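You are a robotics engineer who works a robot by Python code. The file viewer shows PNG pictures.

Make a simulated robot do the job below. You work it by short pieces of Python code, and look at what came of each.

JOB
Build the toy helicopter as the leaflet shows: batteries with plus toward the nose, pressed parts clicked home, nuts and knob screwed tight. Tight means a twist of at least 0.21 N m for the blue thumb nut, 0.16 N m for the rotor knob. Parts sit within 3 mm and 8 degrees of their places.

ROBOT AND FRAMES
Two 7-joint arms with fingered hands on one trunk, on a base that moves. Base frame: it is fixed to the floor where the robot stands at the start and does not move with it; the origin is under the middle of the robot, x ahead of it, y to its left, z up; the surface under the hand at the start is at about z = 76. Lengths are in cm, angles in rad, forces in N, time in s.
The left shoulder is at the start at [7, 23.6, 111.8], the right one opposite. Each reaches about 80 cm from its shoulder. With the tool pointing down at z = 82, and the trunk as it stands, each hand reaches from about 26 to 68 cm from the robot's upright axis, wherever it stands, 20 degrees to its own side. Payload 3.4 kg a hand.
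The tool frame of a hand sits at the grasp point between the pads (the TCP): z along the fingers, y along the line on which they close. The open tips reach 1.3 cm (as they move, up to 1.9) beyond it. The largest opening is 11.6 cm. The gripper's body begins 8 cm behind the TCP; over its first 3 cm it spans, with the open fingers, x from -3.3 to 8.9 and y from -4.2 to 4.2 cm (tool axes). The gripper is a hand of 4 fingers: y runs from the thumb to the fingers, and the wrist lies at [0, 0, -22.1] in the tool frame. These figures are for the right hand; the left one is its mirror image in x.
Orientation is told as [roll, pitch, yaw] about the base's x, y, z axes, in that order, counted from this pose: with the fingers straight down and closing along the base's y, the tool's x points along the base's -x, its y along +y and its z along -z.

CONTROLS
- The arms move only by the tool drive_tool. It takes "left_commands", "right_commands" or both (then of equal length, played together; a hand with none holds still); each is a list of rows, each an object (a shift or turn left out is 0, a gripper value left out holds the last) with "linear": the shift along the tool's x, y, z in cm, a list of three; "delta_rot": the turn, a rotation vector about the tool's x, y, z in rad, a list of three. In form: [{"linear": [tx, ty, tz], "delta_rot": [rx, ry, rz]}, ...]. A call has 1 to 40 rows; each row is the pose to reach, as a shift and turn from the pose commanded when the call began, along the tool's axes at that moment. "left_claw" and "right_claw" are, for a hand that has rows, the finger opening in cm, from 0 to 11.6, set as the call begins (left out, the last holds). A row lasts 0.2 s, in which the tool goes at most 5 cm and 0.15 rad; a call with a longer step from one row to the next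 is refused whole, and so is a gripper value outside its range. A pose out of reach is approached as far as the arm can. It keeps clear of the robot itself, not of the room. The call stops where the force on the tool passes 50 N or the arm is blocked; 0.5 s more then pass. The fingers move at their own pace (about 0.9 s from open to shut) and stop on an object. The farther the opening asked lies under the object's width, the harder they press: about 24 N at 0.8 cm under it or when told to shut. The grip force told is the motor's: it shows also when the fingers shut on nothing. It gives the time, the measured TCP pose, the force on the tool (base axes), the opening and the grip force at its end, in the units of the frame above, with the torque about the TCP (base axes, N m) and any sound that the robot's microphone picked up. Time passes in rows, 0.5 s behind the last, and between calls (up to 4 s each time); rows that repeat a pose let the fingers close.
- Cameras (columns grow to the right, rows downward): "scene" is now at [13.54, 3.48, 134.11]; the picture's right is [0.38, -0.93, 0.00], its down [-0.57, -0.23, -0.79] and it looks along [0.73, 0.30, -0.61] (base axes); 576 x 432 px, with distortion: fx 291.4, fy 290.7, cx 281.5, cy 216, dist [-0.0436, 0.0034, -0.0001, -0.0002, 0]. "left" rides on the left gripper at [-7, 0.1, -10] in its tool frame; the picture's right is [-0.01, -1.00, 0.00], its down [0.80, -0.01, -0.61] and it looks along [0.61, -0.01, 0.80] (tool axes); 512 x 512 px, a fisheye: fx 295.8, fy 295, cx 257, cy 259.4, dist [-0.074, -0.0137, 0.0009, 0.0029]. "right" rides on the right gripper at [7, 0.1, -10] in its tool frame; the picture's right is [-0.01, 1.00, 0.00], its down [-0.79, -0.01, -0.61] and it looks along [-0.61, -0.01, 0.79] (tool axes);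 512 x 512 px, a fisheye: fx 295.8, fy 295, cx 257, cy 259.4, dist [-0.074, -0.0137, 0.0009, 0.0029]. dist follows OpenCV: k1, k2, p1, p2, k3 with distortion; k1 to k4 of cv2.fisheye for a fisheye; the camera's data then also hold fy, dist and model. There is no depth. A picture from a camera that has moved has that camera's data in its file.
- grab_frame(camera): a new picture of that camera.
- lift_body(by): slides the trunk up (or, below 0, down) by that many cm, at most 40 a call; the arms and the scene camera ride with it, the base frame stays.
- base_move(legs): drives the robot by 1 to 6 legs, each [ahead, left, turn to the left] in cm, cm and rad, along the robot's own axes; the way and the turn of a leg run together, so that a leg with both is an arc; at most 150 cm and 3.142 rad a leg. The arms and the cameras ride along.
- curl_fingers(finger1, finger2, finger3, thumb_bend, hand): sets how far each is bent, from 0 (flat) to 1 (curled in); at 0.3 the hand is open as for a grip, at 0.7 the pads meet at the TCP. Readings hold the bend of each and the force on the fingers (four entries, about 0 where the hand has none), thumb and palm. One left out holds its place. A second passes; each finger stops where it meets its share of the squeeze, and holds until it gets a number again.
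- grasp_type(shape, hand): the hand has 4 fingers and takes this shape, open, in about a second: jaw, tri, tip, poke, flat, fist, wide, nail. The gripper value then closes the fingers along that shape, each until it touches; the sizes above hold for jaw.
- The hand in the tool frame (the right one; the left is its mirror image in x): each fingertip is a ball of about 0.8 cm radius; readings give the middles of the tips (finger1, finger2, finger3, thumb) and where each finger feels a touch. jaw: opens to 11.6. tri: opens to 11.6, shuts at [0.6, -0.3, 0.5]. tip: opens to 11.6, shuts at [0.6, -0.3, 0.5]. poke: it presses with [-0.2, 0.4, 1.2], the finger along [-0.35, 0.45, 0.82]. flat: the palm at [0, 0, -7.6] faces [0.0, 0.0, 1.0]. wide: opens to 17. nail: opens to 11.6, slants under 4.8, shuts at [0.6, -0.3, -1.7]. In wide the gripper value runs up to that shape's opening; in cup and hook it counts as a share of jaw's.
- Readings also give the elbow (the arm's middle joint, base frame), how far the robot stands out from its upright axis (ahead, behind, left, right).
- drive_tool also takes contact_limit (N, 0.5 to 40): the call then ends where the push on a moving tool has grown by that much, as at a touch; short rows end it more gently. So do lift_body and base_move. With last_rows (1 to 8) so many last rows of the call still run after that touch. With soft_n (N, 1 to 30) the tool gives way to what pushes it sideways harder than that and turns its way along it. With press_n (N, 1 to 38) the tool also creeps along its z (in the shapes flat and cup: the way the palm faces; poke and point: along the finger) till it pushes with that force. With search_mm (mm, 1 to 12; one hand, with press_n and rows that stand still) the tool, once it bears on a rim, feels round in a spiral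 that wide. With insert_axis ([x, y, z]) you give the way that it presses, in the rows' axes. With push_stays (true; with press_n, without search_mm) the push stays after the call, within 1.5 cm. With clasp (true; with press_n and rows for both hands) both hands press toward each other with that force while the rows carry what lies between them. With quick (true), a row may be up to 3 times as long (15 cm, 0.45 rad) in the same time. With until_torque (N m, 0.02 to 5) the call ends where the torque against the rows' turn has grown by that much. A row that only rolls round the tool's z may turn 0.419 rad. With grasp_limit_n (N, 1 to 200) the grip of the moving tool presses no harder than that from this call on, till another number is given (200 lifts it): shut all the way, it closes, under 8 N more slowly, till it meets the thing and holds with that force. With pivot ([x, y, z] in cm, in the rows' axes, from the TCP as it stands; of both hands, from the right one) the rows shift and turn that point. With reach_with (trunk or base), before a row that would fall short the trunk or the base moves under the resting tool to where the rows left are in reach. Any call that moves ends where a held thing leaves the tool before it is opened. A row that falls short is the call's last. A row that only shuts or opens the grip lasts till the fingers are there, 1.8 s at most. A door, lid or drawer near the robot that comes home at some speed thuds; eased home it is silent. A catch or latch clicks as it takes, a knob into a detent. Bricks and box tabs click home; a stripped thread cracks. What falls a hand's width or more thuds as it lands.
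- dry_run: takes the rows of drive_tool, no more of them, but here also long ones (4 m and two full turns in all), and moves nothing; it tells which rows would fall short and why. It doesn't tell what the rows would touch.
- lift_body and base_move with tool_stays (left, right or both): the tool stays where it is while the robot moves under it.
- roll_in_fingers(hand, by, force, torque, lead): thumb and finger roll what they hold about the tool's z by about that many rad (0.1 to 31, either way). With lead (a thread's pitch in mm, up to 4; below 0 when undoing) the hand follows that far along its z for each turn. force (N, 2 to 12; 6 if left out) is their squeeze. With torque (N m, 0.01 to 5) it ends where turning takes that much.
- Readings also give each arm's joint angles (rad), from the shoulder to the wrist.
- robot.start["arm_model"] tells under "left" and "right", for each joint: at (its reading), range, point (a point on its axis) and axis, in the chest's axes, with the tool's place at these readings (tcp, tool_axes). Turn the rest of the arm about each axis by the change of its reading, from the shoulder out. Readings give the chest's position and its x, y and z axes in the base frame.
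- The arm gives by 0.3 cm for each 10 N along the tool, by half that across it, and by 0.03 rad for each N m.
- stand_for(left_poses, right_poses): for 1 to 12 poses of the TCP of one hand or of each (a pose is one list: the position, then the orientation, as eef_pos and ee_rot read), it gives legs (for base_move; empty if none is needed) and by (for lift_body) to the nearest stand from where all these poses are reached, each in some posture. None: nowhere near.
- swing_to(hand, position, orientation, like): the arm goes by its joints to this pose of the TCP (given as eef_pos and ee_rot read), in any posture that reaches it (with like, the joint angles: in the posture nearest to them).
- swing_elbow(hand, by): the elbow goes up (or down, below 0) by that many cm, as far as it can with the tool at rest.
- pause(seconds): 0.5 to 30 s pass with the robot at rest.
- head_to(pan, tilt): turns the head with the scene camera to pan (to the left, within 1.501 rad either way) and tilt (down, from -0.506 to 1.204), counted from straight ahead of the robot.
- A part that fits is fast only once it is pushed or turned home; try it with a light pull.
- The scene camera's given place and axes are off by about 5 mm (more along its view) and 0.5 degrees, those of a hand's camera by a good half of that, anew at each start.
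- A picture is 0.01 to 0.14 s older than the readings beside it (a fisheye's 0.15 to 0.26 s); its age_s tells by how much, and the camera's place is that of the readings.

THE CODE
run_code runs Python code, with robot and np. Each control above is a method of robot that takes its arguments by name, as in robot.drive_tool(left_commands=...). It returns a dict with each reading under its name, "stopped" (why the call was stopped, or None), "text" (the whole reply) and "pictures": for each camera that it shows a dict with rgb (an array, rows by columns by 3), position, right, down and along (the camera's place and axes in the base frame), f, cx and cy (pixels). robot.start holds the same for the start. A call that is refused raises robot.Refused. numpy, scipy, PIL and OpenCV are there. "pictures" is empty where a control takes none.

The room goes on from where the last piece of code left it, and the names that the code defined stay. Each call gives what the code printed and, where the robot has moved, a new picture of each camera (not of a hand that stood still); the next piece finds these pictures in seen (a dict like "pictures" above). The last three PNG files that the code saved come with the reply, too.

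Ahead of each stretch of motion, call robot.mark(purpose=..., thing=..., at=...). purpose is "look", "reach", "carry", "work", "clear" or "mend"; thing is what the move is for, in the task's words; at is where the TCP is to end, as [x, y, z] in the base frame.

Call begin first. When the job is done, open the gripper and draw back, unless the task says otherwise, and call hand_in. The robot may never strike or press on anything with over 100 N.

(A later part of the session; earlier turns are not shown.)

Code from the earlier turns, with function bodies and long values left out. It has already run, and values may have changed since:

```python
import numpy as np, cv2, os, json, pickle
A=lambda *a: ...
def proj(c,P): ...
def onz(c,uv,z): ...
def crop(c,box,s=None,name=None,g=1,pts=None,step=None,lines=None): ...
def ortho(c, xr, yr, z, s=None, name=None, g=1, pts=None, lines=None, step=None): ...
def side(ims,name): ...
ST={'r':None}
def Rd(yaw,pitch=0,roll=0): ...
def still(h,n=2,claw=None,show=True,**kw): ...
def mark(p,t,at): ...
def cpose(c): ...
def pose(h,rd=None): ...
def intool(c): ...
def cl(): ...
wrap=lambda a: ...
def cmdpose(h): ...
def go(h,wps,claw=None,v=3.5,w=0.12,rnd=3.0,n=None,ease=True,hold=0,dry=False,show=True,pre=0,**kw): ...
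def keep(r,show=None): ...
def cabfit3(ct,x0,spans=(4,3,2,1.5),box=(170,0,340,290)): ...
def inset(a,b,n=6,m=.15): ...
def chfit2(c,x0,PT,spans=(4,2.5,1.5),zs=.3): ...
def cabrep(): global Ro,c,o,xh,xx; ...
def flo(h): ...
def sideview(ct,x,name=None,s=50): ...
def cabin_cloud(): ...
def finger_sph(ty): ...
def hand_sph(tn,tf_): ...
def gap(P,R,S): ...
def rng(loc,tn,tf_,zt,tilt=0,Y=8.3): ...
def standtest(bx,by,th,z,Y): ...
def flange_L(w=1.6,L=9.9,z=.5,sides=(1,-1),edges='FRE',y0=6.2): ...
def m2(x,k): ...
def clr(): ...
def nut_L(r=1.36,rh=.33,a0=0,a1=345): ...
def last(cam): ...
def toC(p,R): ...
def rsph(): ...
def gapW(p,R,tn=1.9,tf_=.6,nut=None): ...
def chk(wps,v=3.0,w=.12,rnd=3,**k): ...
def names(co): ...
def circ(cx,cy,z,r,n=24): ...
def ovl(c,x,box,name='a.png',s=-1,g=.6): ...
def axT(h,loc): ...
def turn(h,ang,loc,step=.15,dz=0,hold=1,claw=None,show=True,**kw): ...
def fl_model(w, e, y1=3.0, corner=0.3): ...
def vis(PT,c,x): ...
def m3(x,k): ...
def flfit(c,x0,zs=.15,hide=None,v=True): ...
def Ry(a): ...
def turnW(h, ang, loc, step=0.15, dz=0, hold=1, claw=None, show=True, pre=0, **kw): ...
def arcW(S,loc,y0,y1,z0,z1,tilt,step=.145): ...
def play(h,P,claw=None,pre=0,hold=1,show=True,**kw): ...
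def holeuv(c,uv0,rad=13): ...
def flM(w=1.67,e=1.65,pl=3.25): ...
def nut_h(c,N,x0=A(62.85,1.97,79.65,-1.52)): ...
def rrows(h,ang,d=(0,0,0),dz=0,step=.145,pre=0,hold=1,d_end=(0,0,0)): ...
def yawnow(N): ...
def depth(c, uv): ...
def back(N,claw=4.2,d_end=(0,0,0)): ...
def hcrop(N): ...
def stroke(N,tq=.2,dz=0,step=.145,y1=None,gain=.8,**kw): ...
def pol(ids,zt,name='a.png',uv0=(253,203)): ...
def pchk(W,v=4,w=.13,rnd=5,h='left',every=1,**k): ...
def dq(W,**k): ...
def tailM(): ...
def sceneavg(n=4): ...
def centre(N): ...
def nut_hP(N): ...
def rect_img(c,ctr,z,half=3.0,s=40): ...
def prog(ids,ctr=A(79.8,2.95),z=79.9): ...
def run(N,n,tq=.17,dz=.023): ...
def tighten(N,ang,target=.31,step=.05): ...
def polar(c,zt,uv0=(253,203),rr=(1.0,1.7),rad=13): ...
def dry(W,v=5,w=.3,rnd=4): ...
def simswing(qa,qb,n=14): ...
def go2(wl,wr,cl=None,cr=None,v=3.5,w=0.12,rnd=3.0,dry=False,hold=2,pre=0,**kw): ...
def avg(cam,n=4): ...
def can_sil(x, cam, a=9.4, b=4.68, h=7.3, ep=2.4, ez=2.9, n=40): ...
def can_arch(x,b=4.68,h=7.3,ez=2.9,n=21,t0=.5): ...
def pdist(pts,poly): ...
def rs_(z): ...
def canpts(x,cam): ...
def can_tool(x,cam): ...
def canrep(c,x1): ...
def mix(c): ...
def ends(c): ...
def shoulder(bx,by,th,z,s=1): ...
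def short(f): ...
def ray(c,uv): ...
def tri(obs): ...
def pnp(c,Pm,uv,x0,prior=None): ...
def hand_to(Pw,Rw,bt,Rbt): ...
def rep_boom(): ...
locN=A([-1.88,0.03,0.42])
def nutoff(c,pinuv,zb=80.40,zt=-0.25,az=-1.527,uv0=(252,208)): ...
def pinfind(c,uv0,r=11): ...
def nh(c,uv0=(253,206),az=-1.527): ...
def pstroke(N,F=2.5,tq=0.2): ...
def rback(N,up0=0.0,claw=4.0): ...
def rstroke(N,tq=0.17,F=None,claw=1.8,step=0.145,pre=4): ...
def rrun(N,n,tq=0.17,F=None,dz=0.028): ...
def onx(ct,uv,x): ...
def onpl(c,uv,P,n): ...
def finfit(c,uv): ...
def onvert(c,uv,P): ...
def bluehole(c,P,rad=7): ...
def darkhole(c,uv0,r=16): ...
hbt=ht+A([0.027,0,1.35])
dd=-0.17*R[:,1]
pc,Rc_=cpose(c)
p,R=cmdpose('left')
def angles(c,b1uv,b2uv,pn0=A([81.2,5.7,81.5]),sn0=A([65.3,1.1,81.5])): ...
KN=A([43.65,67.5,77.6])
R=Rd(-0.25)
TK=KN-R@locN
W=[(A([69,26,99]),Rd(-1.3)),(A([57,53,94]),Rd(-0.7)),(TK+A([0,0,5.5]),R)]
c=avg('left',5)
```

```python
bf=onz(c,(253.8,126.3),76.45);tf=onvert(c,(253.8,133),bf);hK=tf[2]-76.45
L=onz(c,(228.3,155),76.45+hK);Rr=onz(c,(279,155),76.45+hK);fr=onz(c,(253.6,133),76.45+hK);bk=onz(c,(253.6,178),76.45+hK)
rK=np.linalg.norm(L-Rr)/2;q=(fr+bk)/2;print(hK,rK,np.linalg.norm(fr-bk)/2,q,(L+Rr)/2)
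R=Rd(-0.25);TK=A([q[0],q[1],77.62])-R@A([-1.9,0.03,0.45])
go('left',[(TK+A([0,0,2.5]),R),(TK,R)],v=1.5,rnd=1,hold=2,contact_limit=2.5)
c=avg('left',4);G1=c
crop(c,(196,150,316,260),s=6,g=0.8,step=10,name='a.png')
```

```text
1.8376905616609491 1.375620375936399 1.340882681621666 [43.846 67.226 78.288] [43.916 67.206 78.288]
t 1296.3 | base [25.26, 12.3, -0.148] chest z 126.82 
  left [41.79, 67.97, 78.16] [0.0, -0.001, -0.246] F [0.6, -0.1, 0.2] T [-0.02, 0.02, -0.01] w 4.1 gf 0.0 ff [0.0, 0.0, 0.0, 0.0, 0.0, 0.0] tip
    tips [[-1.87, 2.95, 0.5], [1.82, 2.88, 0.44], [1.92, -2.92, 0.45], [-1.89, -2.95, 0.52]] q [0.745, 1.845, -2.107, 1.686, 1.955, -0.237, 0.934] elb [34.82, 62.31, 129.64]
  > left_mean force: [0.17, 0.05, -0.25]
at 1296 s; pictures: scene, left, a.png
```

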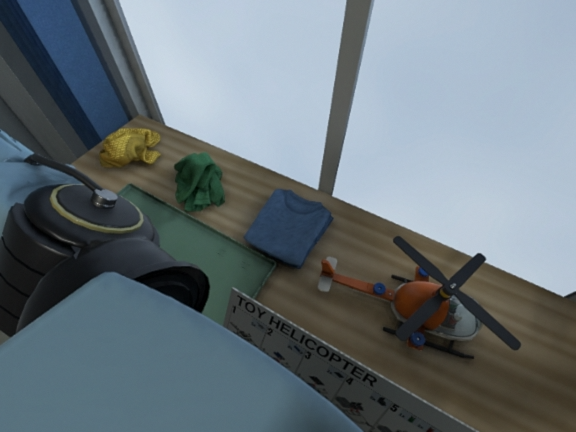

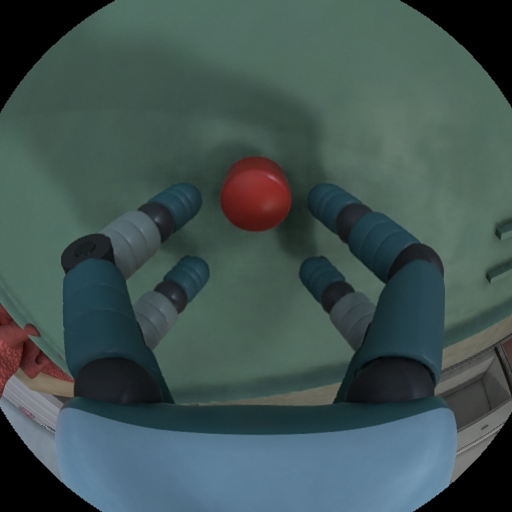

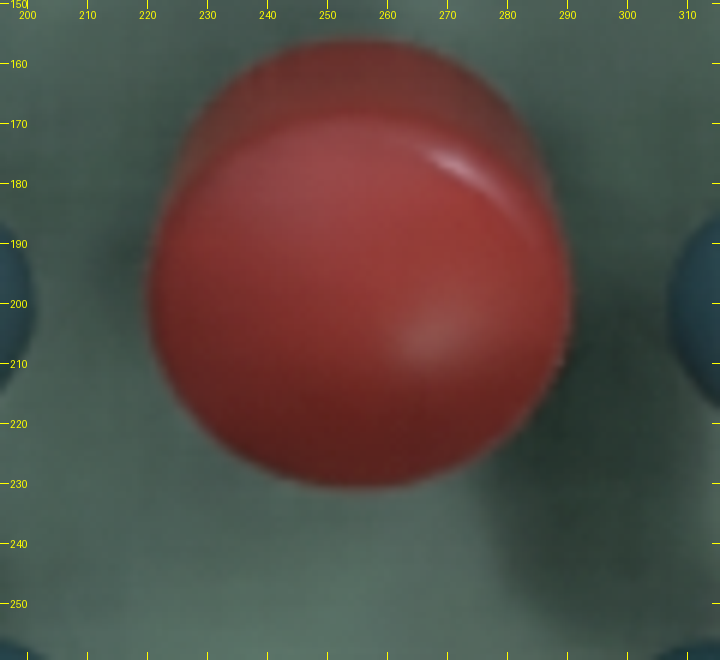

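```python
ct=intool(c);zf=1.68
bf=onz(ct,(255.4,155.7),zf);d_=ray(ct,(255.2,168.7));t=(bf[0]-ct['position'][0])/d_[0];tf=ct['position']+t*d_
fr=tf;bk=onz(ct,(255.4,231),tf[2]);L=onz(ct,(219.6,198),tf[2]);Rr=onz(ct,(291.3,198),tf[2])
print('h',zf-tf[2],'r',np.linalg.norm(L-Rr)/2,np.linalg.norm(fr-bk)/2,'centre',(fr+bk)/2,(L+Rr)/2)
kc=(fr+bk)/2;p,R=cmdpose('left')
go('left',[(p+R@A([kc[0]+1.9-0.03,kc[1]-0.03,0])+A([0,0,-0.08]),R)],n=1,ease=False,hold=7,claw=0,grasp_limit_n=12)
c=avg('left',4);G2=c
crop(c,(196,150,316,260),s=6,g=0.8,step=10,name='a.png')
```

```text
h 1.613147319984103 r 1.365337824993134 1.3513277771988774 centre [-2.041 -0.037  0.067] [-2.201 -0.041  0.067]
t 1298.6 | base [25.26, 12.3, -0.148] chest z 126.82 
  left [41.89, 67.88, 78.1] [0.0, 0.001, -0.246] F [0.0, 0.2, 0.2] T [-0.01, -0.02, -0.02] w 1.52 gf 11.6 ff [11.0, 0.0, 0.0, 0.0, 11.3, 0.0] tip
    tips [[-1.92, 2.0, 0.51], [1.85, 0.56, 0.41], [1.92, -0.44, 0.44], [-1.81, -1.71, 0.41]] q [0.738, 1.841, -2.101, 1.686, 1.946, -0.236, 0.948] elb [35.3, 61.99, 129.51]
  > left_mean force: [-0.02, 0.13, 0.0]
  > left_touch: [[-1.78, 1.53, 0.33], -, -, [-1.86, -1.25, 0.18]]
at 1299 s; pictures: scene, left, a.png
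```

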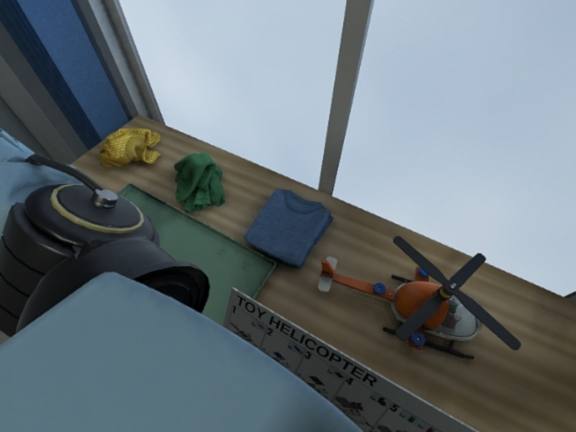

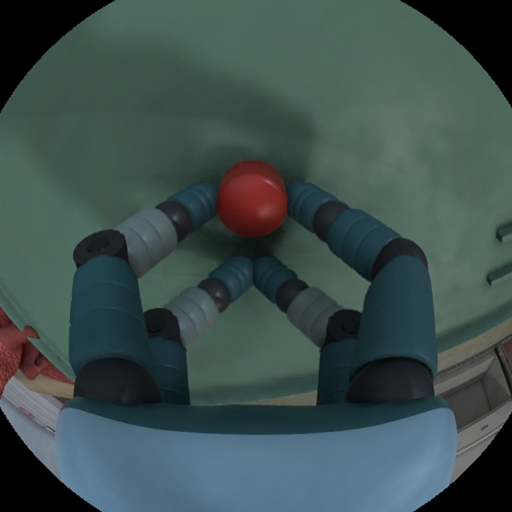

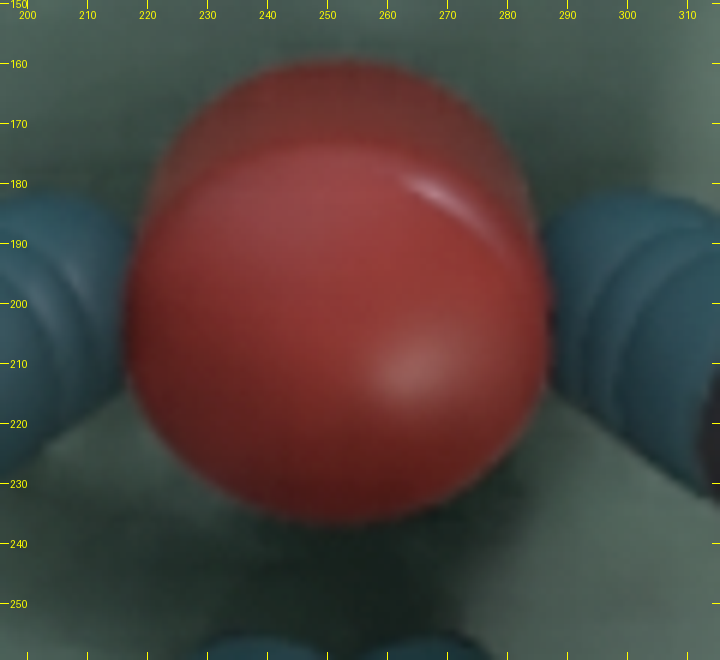

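```python
def knobtool(c,vb,vs,vk,uL,uR,zf=1.62,r=1.36):
    ct=intool(c);u=(uL+uR)/2
    bf=onz(ct,(u,vb),zf);zs=zf-1.68;fr=onz(ct,(u,vs),zs);bk=onz(ct,(u,vk),zs);mid=onz(ct,(u,(vs+vk)/2+1),zs)
    print('bottom centre',(bf+A([r,0,0])).round(2),'front',fr.round(2),'shoulder centre',((fr+bk)/2).round(2),'r',round(np.linalg.norm(fr-bk)/2,2),'y',mid[1].round(2))
    return A([bf[0]+r,mid[1],zf])
kb=knobtool(c,159.3,173,237,215.8,287.3)
MT=A([73.5,1.9,93.3]);YK=-0.05;R2=Rd(YK)
HM=MT+A([0,0,0.8])-R2@(kb+A([-2.1,-0.5,0]))
p,R=cmdpose('left')
W=[(p+A([0,0,5]),R),(A([55,54,94]),R),(A([66,28,99]),Rd(-0.15)),(A([68.8,10,98.5]),R2),(HM,R2)]
pchk(W,v=4,w=0.13,rnd=3,every=3)
mark('carry','red rotor knob',A([MT[0],MT[1],92.6])-R2@kb)
go('left',W,v=4,w=0.13,rnd=3,hold=2)
c=avg('left',6);G3=c;print(cl(),proj(c,MT),ST['r']["left joints allow a turn about the tool's z of"])
crop(c,(196,90,316,250),s=6,g=0.7,step=10,name='a.png')
```

```text
bottom centre [-1.89  0.13  1.62] front [-3.27  0.1  -0.06] shoulder centre [-1.87  0.11 -0.06] r 1.39 y 0.11
leaflet hand/arm, cabin: [(29.6, 26.3, 60.0), (23.9, 26.3, 53.6), (17.4, 26.3, 45.5), (10.6, 23.0, 35.6), (13.0, 23.4, 26.4), (15.6, 22.1, 17.7), (16.8, 19.2, 7.5), (17.1, 18.2, 1.1)]
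q end [ 1.17  0.12 -1.37  1.4   1.16 -1.64  2.89]
dry 22 every row is in reach
t 1304.3 | base [25.26, 12.3, -0.148] chest z 126.83 
  left [69.44, 2.53, 95.24] [0.002, 0.004, -0.047] F [-0.2, 0.3, -0.2] T [0.02, 0.04, 0.01] w 1.34 gf 12.2 ff [11.2, 0.0, 0.0, 0.2, 10.9, 0.0] tip
    tips [[-1.92, 1.92, 0.32], [1.85, 0.56, 0.41], [1.92, -0.44, 0.44], [-1.93, -1.79, 0.43]] q [1.056, 0.098, -1.23, 1.412, 1.012, -1.738, 2.848] elb [59.48, 31.44, 114.09]
  > left_mean force: [0.22, -0.3, -0.25]
  > left_touch: [[-1.89, 1.42, 0.24], -, -, [-1.89, -1.19, 0.39]]
16.2 [266.992 141.689] [5.934, -0.175]
at 1304 s; pictures: scene, left, a.png
```

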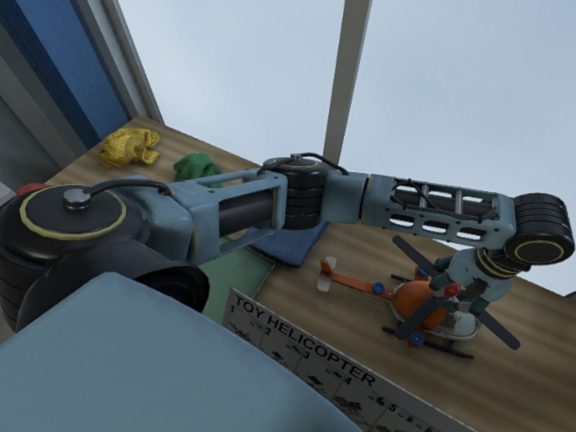

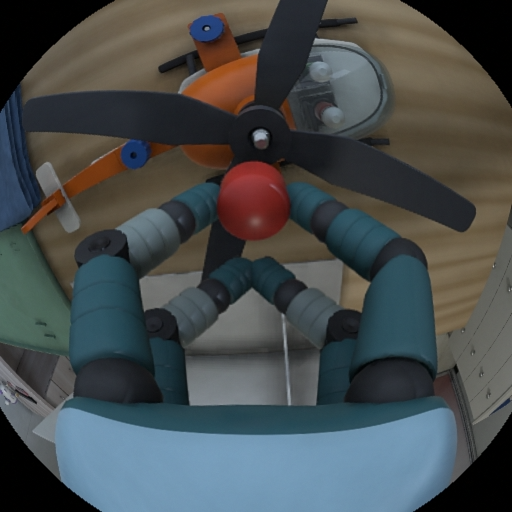

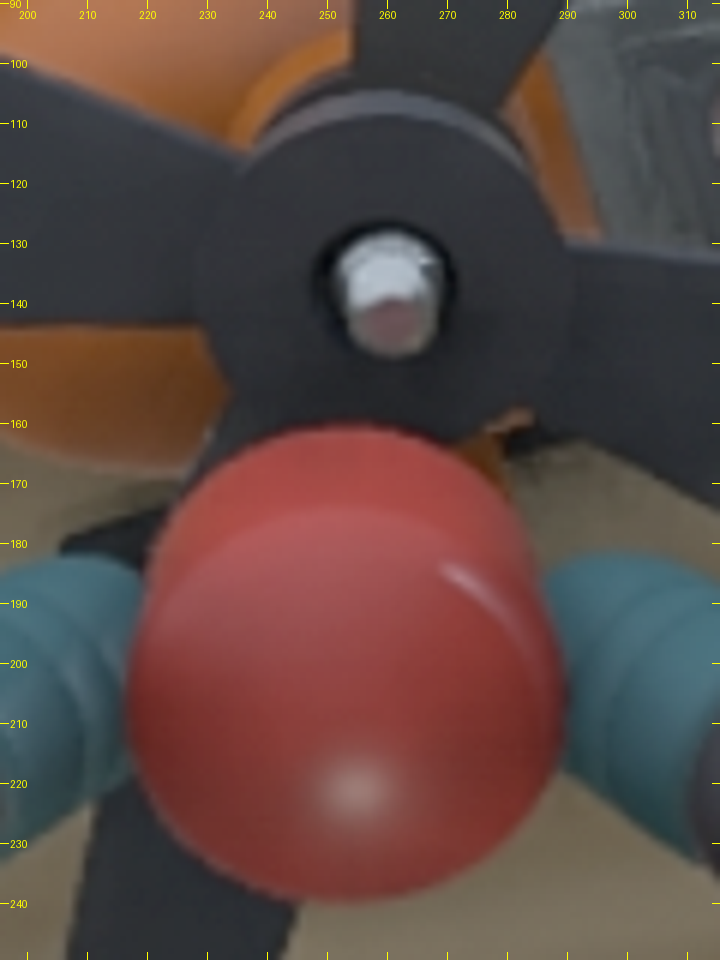

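```python
import inspect
c=avg('left',5)
print(pose('left'),cmdpose('left') if callable(cmdpose) else None)
kb=knobtool(c,160.2,173.7,240,216.5,290)
crop(c,(190,90,330,270),s=6,step=10,name='k0.png')
crop(c,(0,0,512,512),s=2,name='k1.png')
print(onz(c,(261,143.7),93.3),onz(c,(259.5,136.5),92.2))
print([bluehole(c,A(p)).round(2) for p in [(81.2,5.8,81.5),(65.3,1.1,81.5)]])
print(ST['r']['text'])
```

```text
(array([69.586,  2.594, 95.273]), array([[-0.999,  0.049, -0.003],
       [ 0.049,  0.999,  0.003],
       [ 0.003,  0.003, -1.   ]])) (array([69.586,  2.594, 95.273]), array([[-0.999,  0.049, -0.003],
       [ 0.049,  0.999,  0.003],
       [ 0.003,  0.003, -1.   ]]))
bottom centre [-1.85  0.06  1.62] front [-3.24  0.04 -0.06] shoulder centre [-1.79  0.04 -0.06] r 1.45 y 0.04
[73.417  2.151 93.3  ] [73.473  2.202 92.2  ]
[array([81.18,  5.97, 81.5 ]), array([65.28,  1.39, 81.5 ])]
time_s: 1304.3
left_eef_pos: [69.44, 2.53, 95.24]
left_ee_rot: [0.002, 0.004, -0.047]
left_force: [-0.2, 0.3, -0.2]
left_mean force: [0.22, -0.3, -0.25]
left_wrist_torque: [0.02, 0.04, 0.01]
left_gripper_width: 1.34
left_gripper_force: 12.2
left_shape: tip
left_bend: [0.63, 0.71, 0.72, 0.63]
left_finger forces: [11.2, 0.0, 0.0, 0.2, 10.9, 0.0]
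left_fingertips: [[-1.92, 1.92, 0.32], [1.85, 0.56, 0.41], [1.92, -0.44, 0.44], [-1.93, -1.79, 0.43]]
left_touch: [[-1.89, 1.42, 0.24], -, -, [-1.89, -1.19, 0.39]]
left_joint angles: [1.056, 0.098, -1.23, 1.412, 1.012, -1.738, 2.848]
left_elbow: [59.48, 31.44, 114.09]
right_eef_pos: [72.97, -23.09, 97.94]
right_ee_rot: [0.001, -0.003, 1.6]
right_force: [-0.8, 0.0, -0.2]
right_mean force: [0.0, 0.18, 0.0]
right_wrist_torque: [0.02, 0.01, 0.0]
right_gripper_width: 11.59
right_gripper_force: 0.1
right_shape: jaw
right_bend: [0.3, 0.3, 0.3, 0.25]
right_finger forces: [0.0, 0.1, 0.0, 0.0, 0.1, 0.1]
right_fingertips: [[1.9, 6.65, 0.49], [-1.88, 6.61, 0.52], [-1.91, -6.61, 0.5], [1.76, -6.56, 0.46]]
right_joint angles: [1.257, 0.888, -1.328, 1.51, -1.766, 1.553, 0.421]
right_elbow: [43.97, -33.77, 121.51]
left joints allow a turn about the tool's z of: [5.934, -0.175]
trunk travel left (down, up): [-77.4, 16.6]
robot x, y, heading: [25.26, 12.3, -0.148]
stands out: [60.7, 26.3, 30.2, 50.2]
chest position: [25.41, 12.39, 126.83]
chest axes: [[0.989, -0.1477, -0.0031], [0.1477, 0.989, 0.0011], [0.0029, -0.0016, 1.0]]
head pan, tilt: [0.752, 0.951]
at 1304 s; pictures: k0.png, k1.png
```

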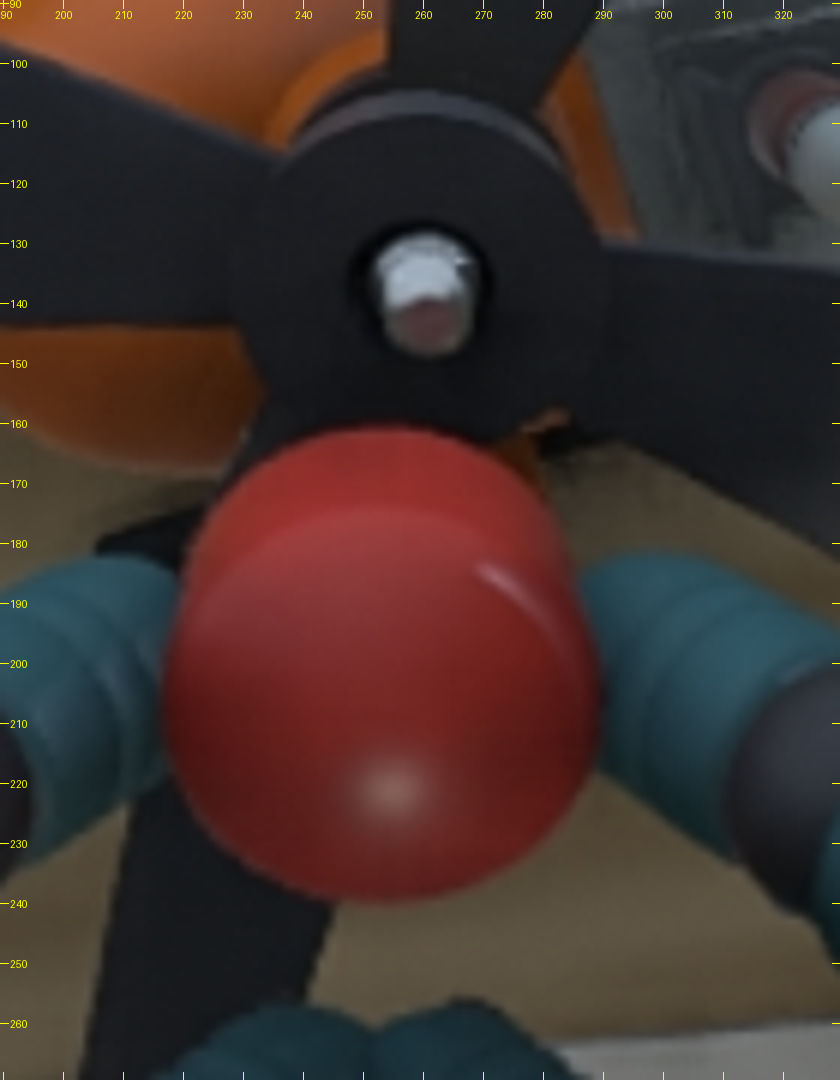

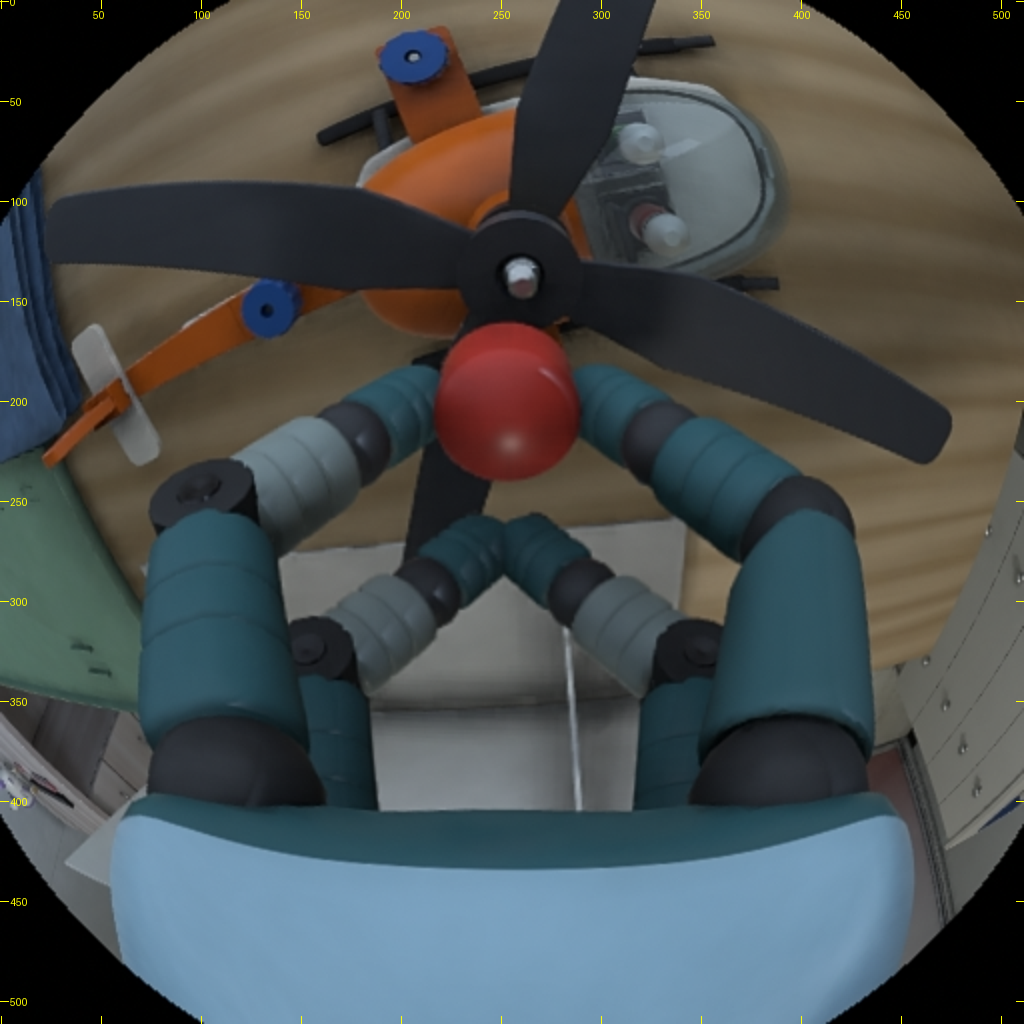

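```python
kb=A([-1.86,0.06,1.62])
pc,Rc_=cpose(c)
kw=pc+Rc_@kb
tip=onz(c,(261,143.7),93.3)
print(kw,tip)
dsh=tip-kw; dsh[2]=0.1
REF=dict(PN=bluehole(c,A([81.2,5.9,81.5])),TN=bluehole(c,A([70.55,13.2,81.93])),tip=tip)
print(REF,dsh)
p,R=pose('left')
mark('carry','rotor knob',(p+dsh).tolist())
r=go('left',[(p+dsh,R)],v=.8,hold=2)
c=avg('left',5)
pc,Rc_=cpose(c)
PN=bluehole(c,REF['PN']);TN=bluehole(c,REF['TN'])
print(PN-REF['PN'],TN-REF['TN'],pc+Rc_@kb-tip)
crop(c,(190,110,330,290),s=6,step=10,name='k0.png')
```

```text
[71.443  2.567 93.648] [73.417  2.151 93.3  ]
{'PN': array([81.177,  5.966, 81.5  ]), 'TN': array([70.512, 13.282, 81.93 ]), 'tip': array([73.417,  2.151, 93.3  ])} [ 1.974 -0.416  0.1  ]
t 1305.8 | base [25.26, 12.3, -0.148] chest z 126.83 
  left [71.31, 2.15, 95.25] [0.005, 0.004, -0.051] F [-0.4, 0.0, 0.1] T [-0.01, -0.04, -0.01] w 1.34 gf 12.0 ff [11.1, 0.0, 0.0, 0.1, 10.9, 0.1] tip
    tips [[-1.92, 1.92, 0.32], [1.85, 0.56, 0.41], [1.92, -0.44, 0.44], [-1.93, -1.79, 0.43]] q [1.082, 0.061, -1.22, 1.311, 1.012, -1.719, 2.787] elb [59.62, 30.06, 114.76]
  > left_mean force: [0.55, -0.1, 0.1]
  > left_touch: [[-1.88, 1.46, 0.27], -, -, [-1.88, -1.3, 0.32]]
[ 0.14  -0.441  0.   ] [ 0.818 -1.044  0.   ] [-0.052 -0.291  0.442]
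at 1306 s; pictures: scene, left, k0.png
```

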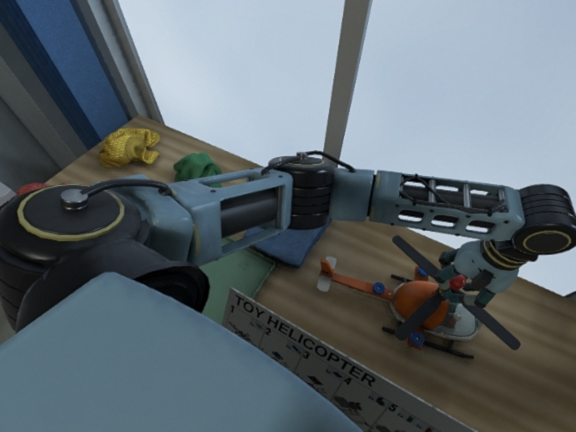

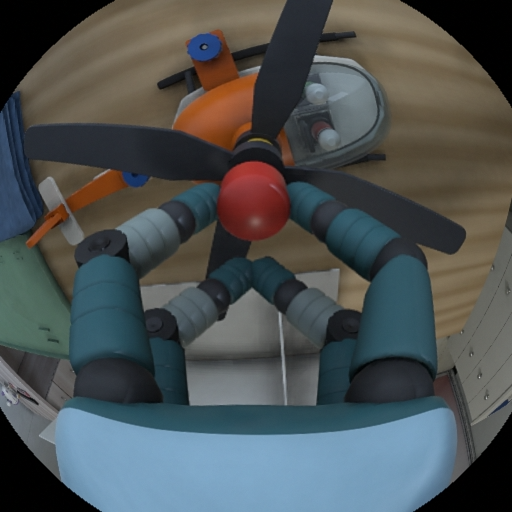

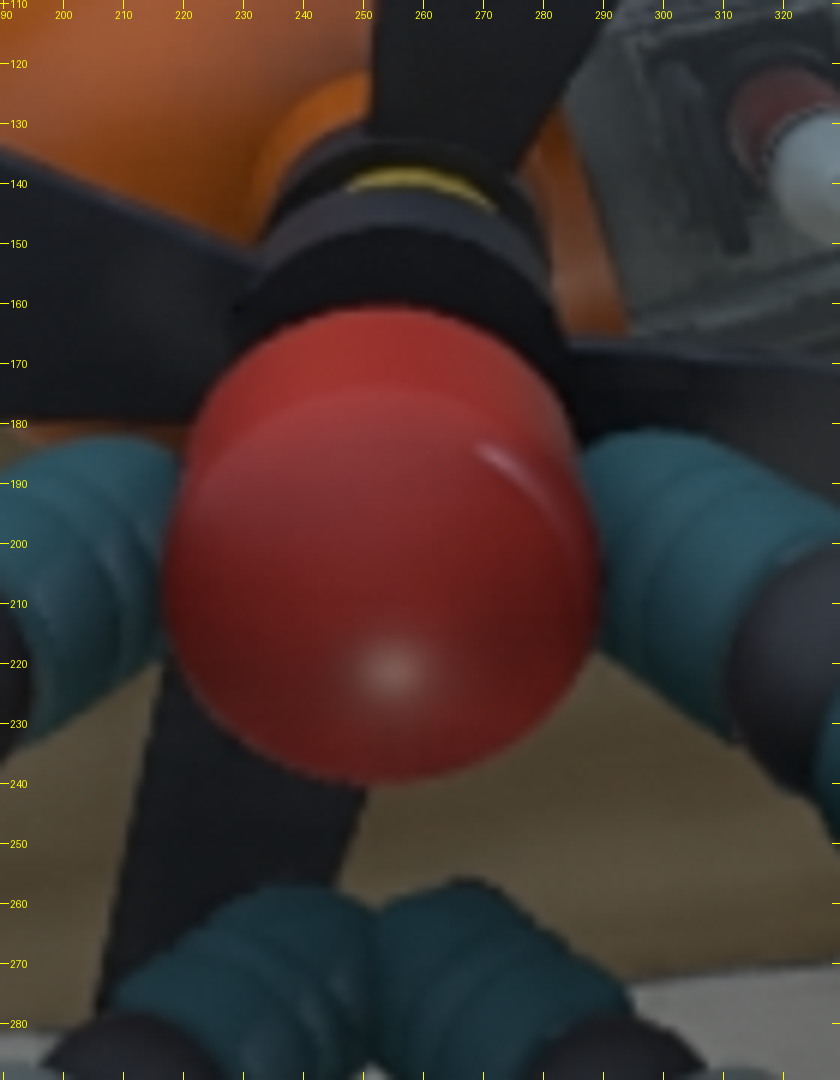

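```python
G4=c
crop(G3,(220,95,300,175),s=12,step=5,g=2.2,name='k0.png')
crop(G4,(215,125,295,205),s=12,step=5,g=2.2,name='k1.png')
print(cpose(G3)[0],cpose(G4)[0])
```

```text
[69.586  2.594 95.273] [71.51   1.889 95.369]
at 1306 s; pictures: k0.png, k1.png
```

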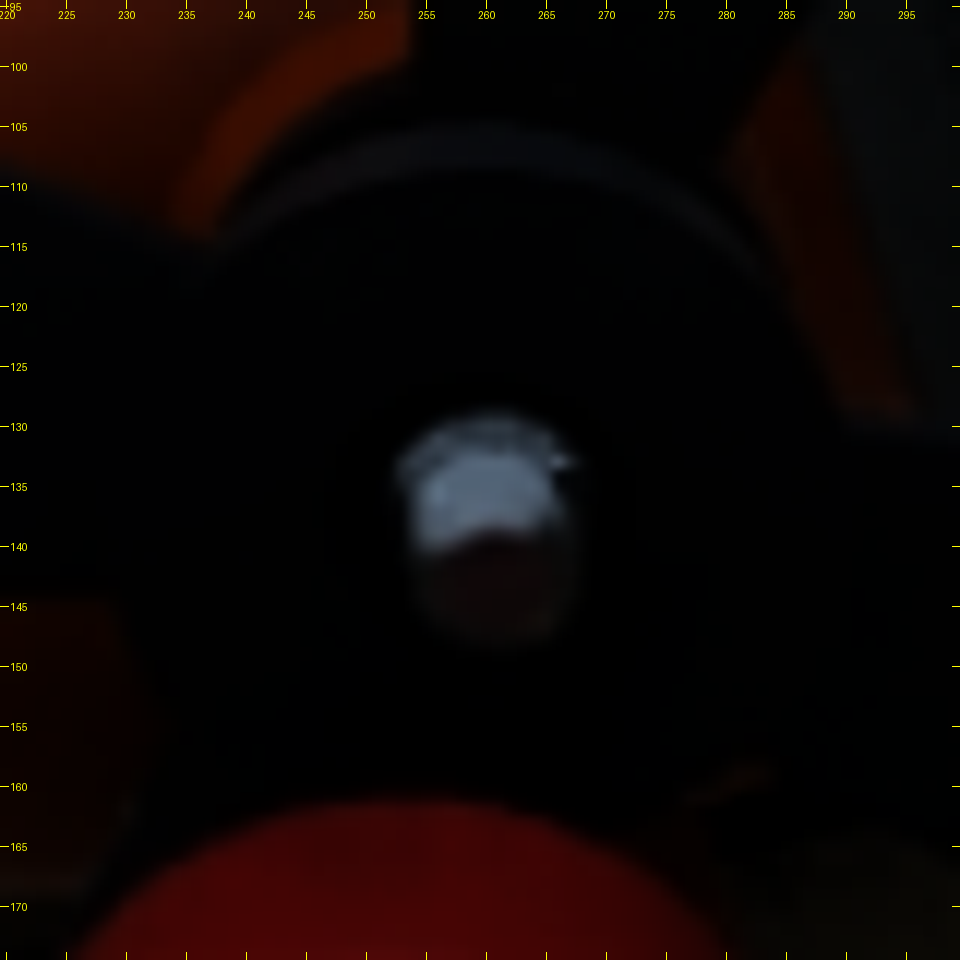

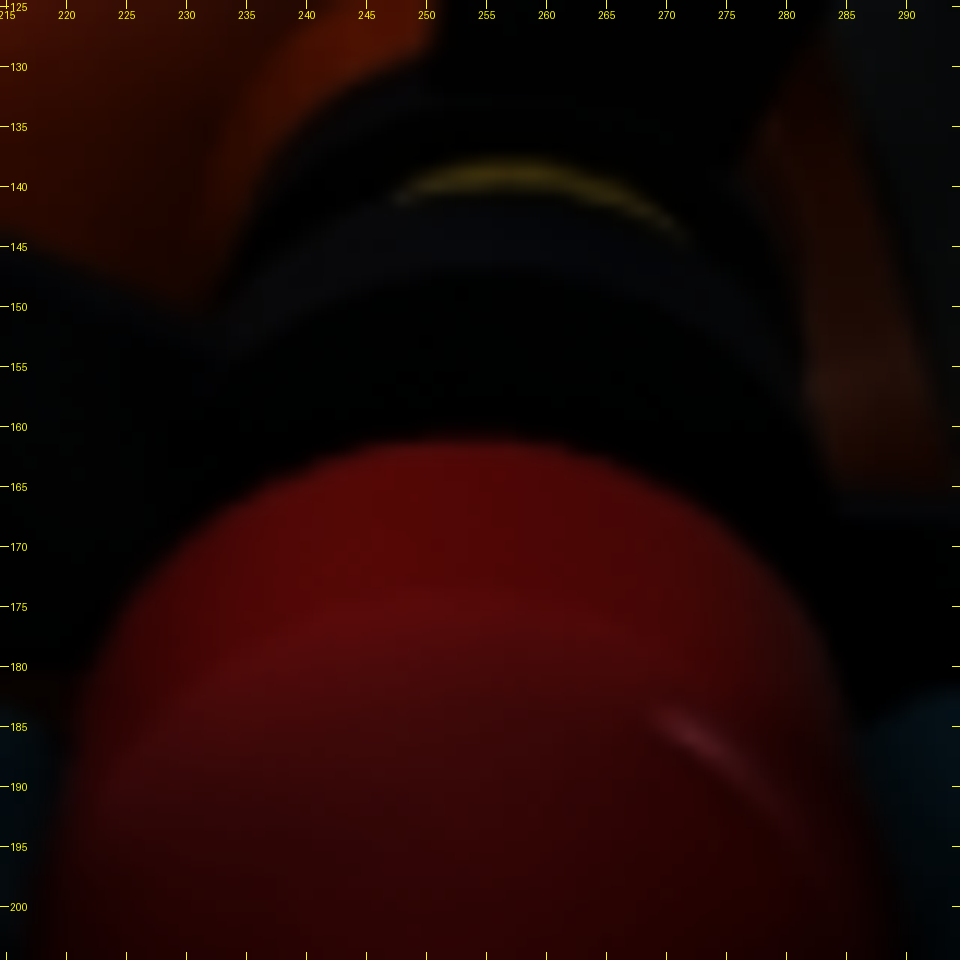

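```python
import cv2
from scipy.optimize import minimize
def samp(c,P):
    uv=proj(c,P); im=cv2.GaussianBlur(c['rgb'].astype(np.float32),(0,0),.7)
    return cv2.remap(im,uv[:,0].astype(np.float32)[None],uv[:,1].astype(np.float32)[None],cv2.INTER_LINEAR)[0]
h0=onz(G3,(259.5,136.5),92.2)
# ring edge: radial profile, steepest fall from the light side wall to the dark top
def rim(c,cen,azs):
    out=[]
    for a in azs:
        rr=np.arange(1.15,1.95,.01);P=cen+np.c_[rr*np.cos(a),rr*np.sin(a),0*rr]
        s_=samp(c,P)[:,2];d=np.convolve(np.gradient(s_),np.ones(9)/9,'same');k=np.argmax(d[6:-6])+6;out.append(P[k,:2])
    return A(out)
from scipy.optimize import least_squares
azs=np.linspace(-.7,.6,14)
e3=rim(G3,h0,azs);print(np.linalg.norm(e3-h0[:2],axis=1).round(2))
r3=np.median(np.linalg.norm(e3-h0[:2],axis=1))
f3=least_squares(lambda x:np.linalg.norm(e3-x,axis=1)-r3,h0[:2],loss='soft_l1',f_scale=.02).x
g0=onz(G4,(255.5,146.7),92.2)-A([r3,0,0])
e4=rim(G4,g0,azs);f4=least_squares(lambda x:np.linalg.norm(e4-x,axis=1)-r3,g0[:2],loss='soft_l1',f_scale=.02).x
print(r3,h0,f3,g0,f4,(np.linalg.norm(e4-f4,axis=1)).round(2))
tip4=tip.copy();tip4[:2]+=f4-f3;tip4[2]+=0
pc,Rc_=cpose(G4);print('tip',tip4,'knob',pc+Rc_@kb)
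crop(G4,(215,125,295,205),s=12,step=5,g=.5,name='k1.png',pts=None)
```

```text
[1.36 1.36 1.36 1.36 1.35 1.36 1.35 1.35 1.36 1.37 1.36 1.36 1.36 1.35]
1.3600000000000005 [73.473  2.202 92.2  ] [73.471  2.201] [73.511  1.697 92.2  ] [73.498  1.761] [1.37 1.36 1.36 1.36 1.36 1.35 1.36 1.35 1.37 1.35 1.36 1.36 1.36 1.37]
tip [73.445  1.711 93.3  ] knob [73.365  1.86  93.742]
at 1306 s; pictures: k1.png
```

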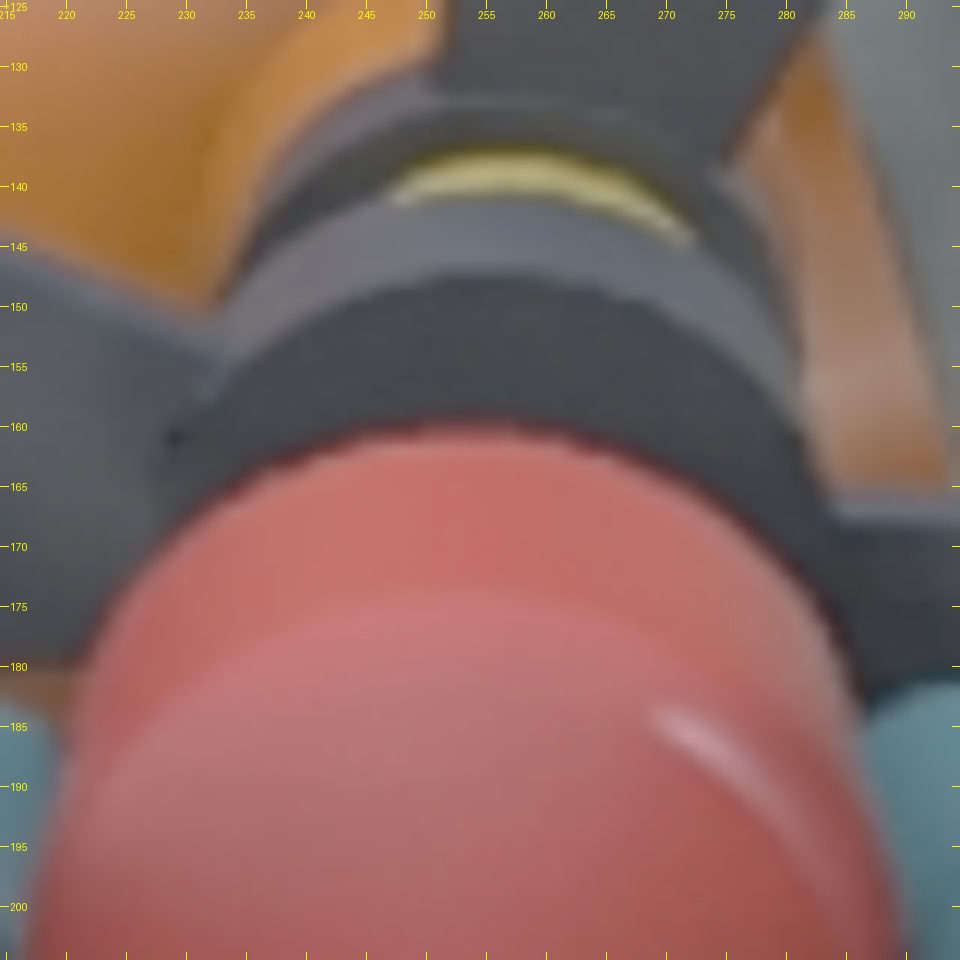

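```python
p,R=cmdpose('left')
d=A([.08,-.16,0])
mark('carry','rotor knob',(p+d+A([0,0,-1.0])).tolist())
rows=[dict(linear=(R.T@(d*min(1,(i+1)/2)+A([0,0,-max(0,i-1)*.12]))).tolist()) for i in range(13)]
r=keep(robot.drive_tool(left_commands=rows,contact_limit=1.8),'both')
print(r['stopped'])
c=avg('left',4);G5=c
crop(c,(190,110,330,290),s=6,step=10,name='k0.png',g=.7)
print(cpose(c)[0])
```

```text
t 1308.9 | base [25.26, 12.3, -0.148] chest z 126.83 | STOP: stopped in row 13 (left hand): the force on the tool changed by as much as was asked; the commanded pose now l
  left [71.53, 1.98, 94.29] [0.005, 0.004, -0.051] F [0.3, -0.4, -1.8] T [0.0, 0.02, -0.04] w 1.37 gf 12.3 ff [12.5, 0.0, 0.0, 0.0, 13.2, 0.0] tip
  right [72.98, -23.11, 97.92] [0.001, -0.003, 1.6] F [1.7, 0.7, 0.0] T [-0.04, 0.0, -0.01] w 11.59 gf 0.0 ff [0.0, 0.0, 0.0, 0.0, 0.1, 0.0] jaw
  > left_touch: [[-1.9, 1.35, 0.33], -, -, [-1.93, -1.31, 0.26]]
stopped in row 13 (left hand): the force on the tool changed by as much as was asked; the commanded pose now lies on the row's line, as far along as the tool got
[71.544  1.905 94.288]
at 1309 s; pictures: scene, left, k0.png
```

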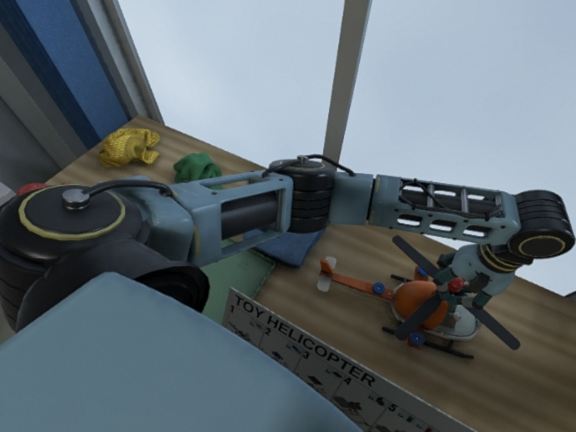

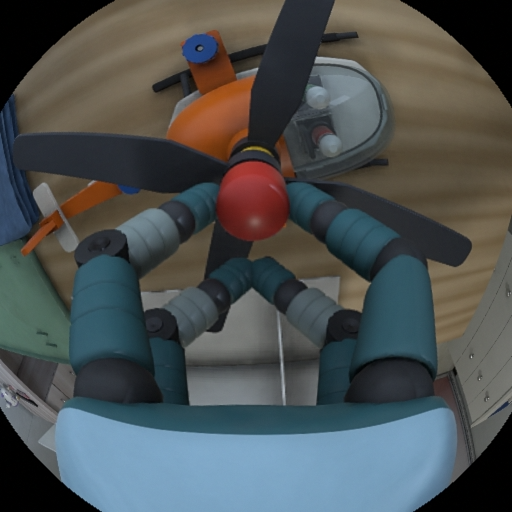

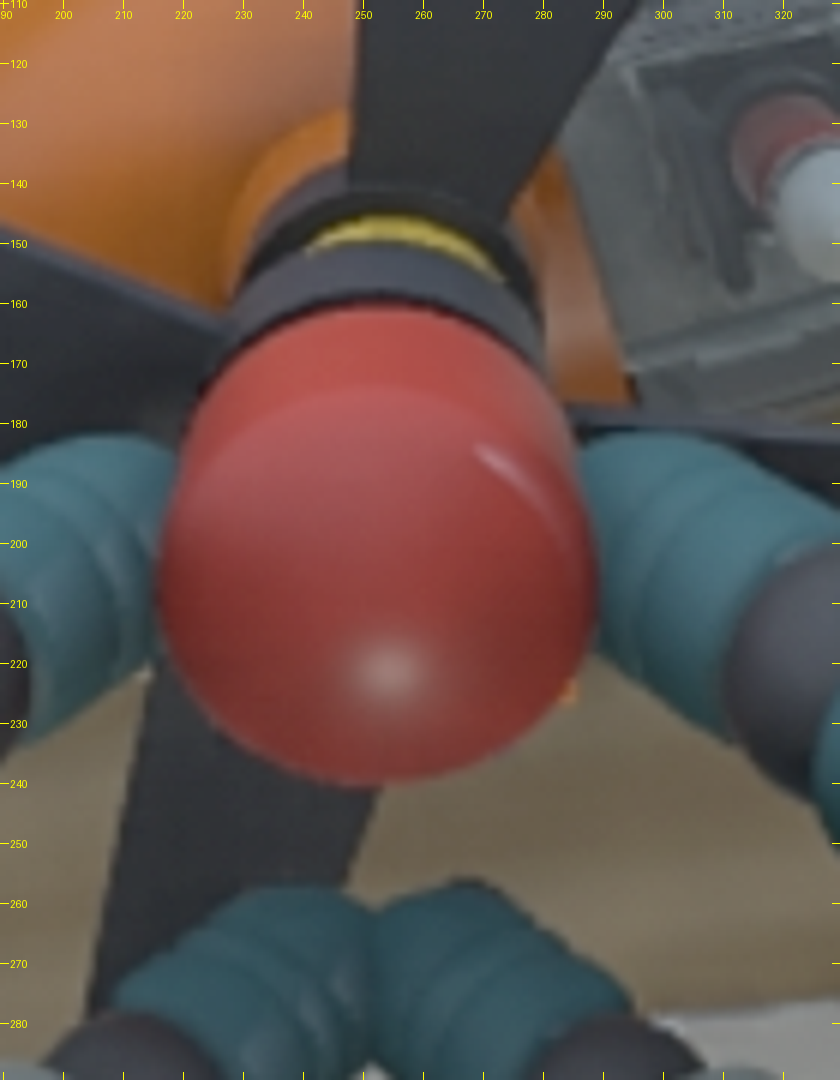

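```python
KN=dict(loc=A([-1.88,0.06,0.42]))
p,R=pose('left');KN['c']=p+R@KN['loc'];print(KN,cl())
rows=rrows('left',5.6,hold=1)
print(len(rows))
mark('work','rotor knob',p.tolist())
r=keep(robot.drive_tool(left_commands=rows,pivot=KN['loc'].tolist(),press_n=2.5,until_torque=.14),'both')
print(r['stopped'],axT('left',KN['loc']),cl())
c=avg('left',3);G6=c
p,R=pose('left');print(p+R@KN['loc'])
crop(c,(190,110,330,290),s=6,step=10,name='k0.png',g=.7)
```

```text
{'loc': array([-1.88,  0.06,  0.42]), 'c': array([73.424,  1.874, 93.865])} 16.3
40
t 1317.4 | base [25.26, 12.3, -0.148] chest z 126.66 
  left [71.84, 0.75, 94.08] [0.004, -0.003, 0.627] F [-0.6, 0.7, 4.1] T [0.0, -0.07, -0.01] w 1.38 gf 11.9 ff [12.6, 0.1, 0.1, 0.0, 12.1, 0.0] tip
  right [72.93, -23.1, 97.96] [0.001, -0.003, 1.6] F [0.6, 0.1, 1.0] T [0.01, -0.01, -0.02] w 11.59 gf 0.0 ff [0.0, 0.0, 0.0, 0.0, 0.1, 0.1] jaw
  > left_touch: [[-1.96, 1.39, 0.36], -, -, [-1.77, -1.22, 0.46]]
None (array([-0.05 , -0.012, -0.027]), array([-0.6,  0.7,  4.1])) 19.8
[73.469  1.982 93.564]
at 1317 s; pictures: scene, left, k0.png
```

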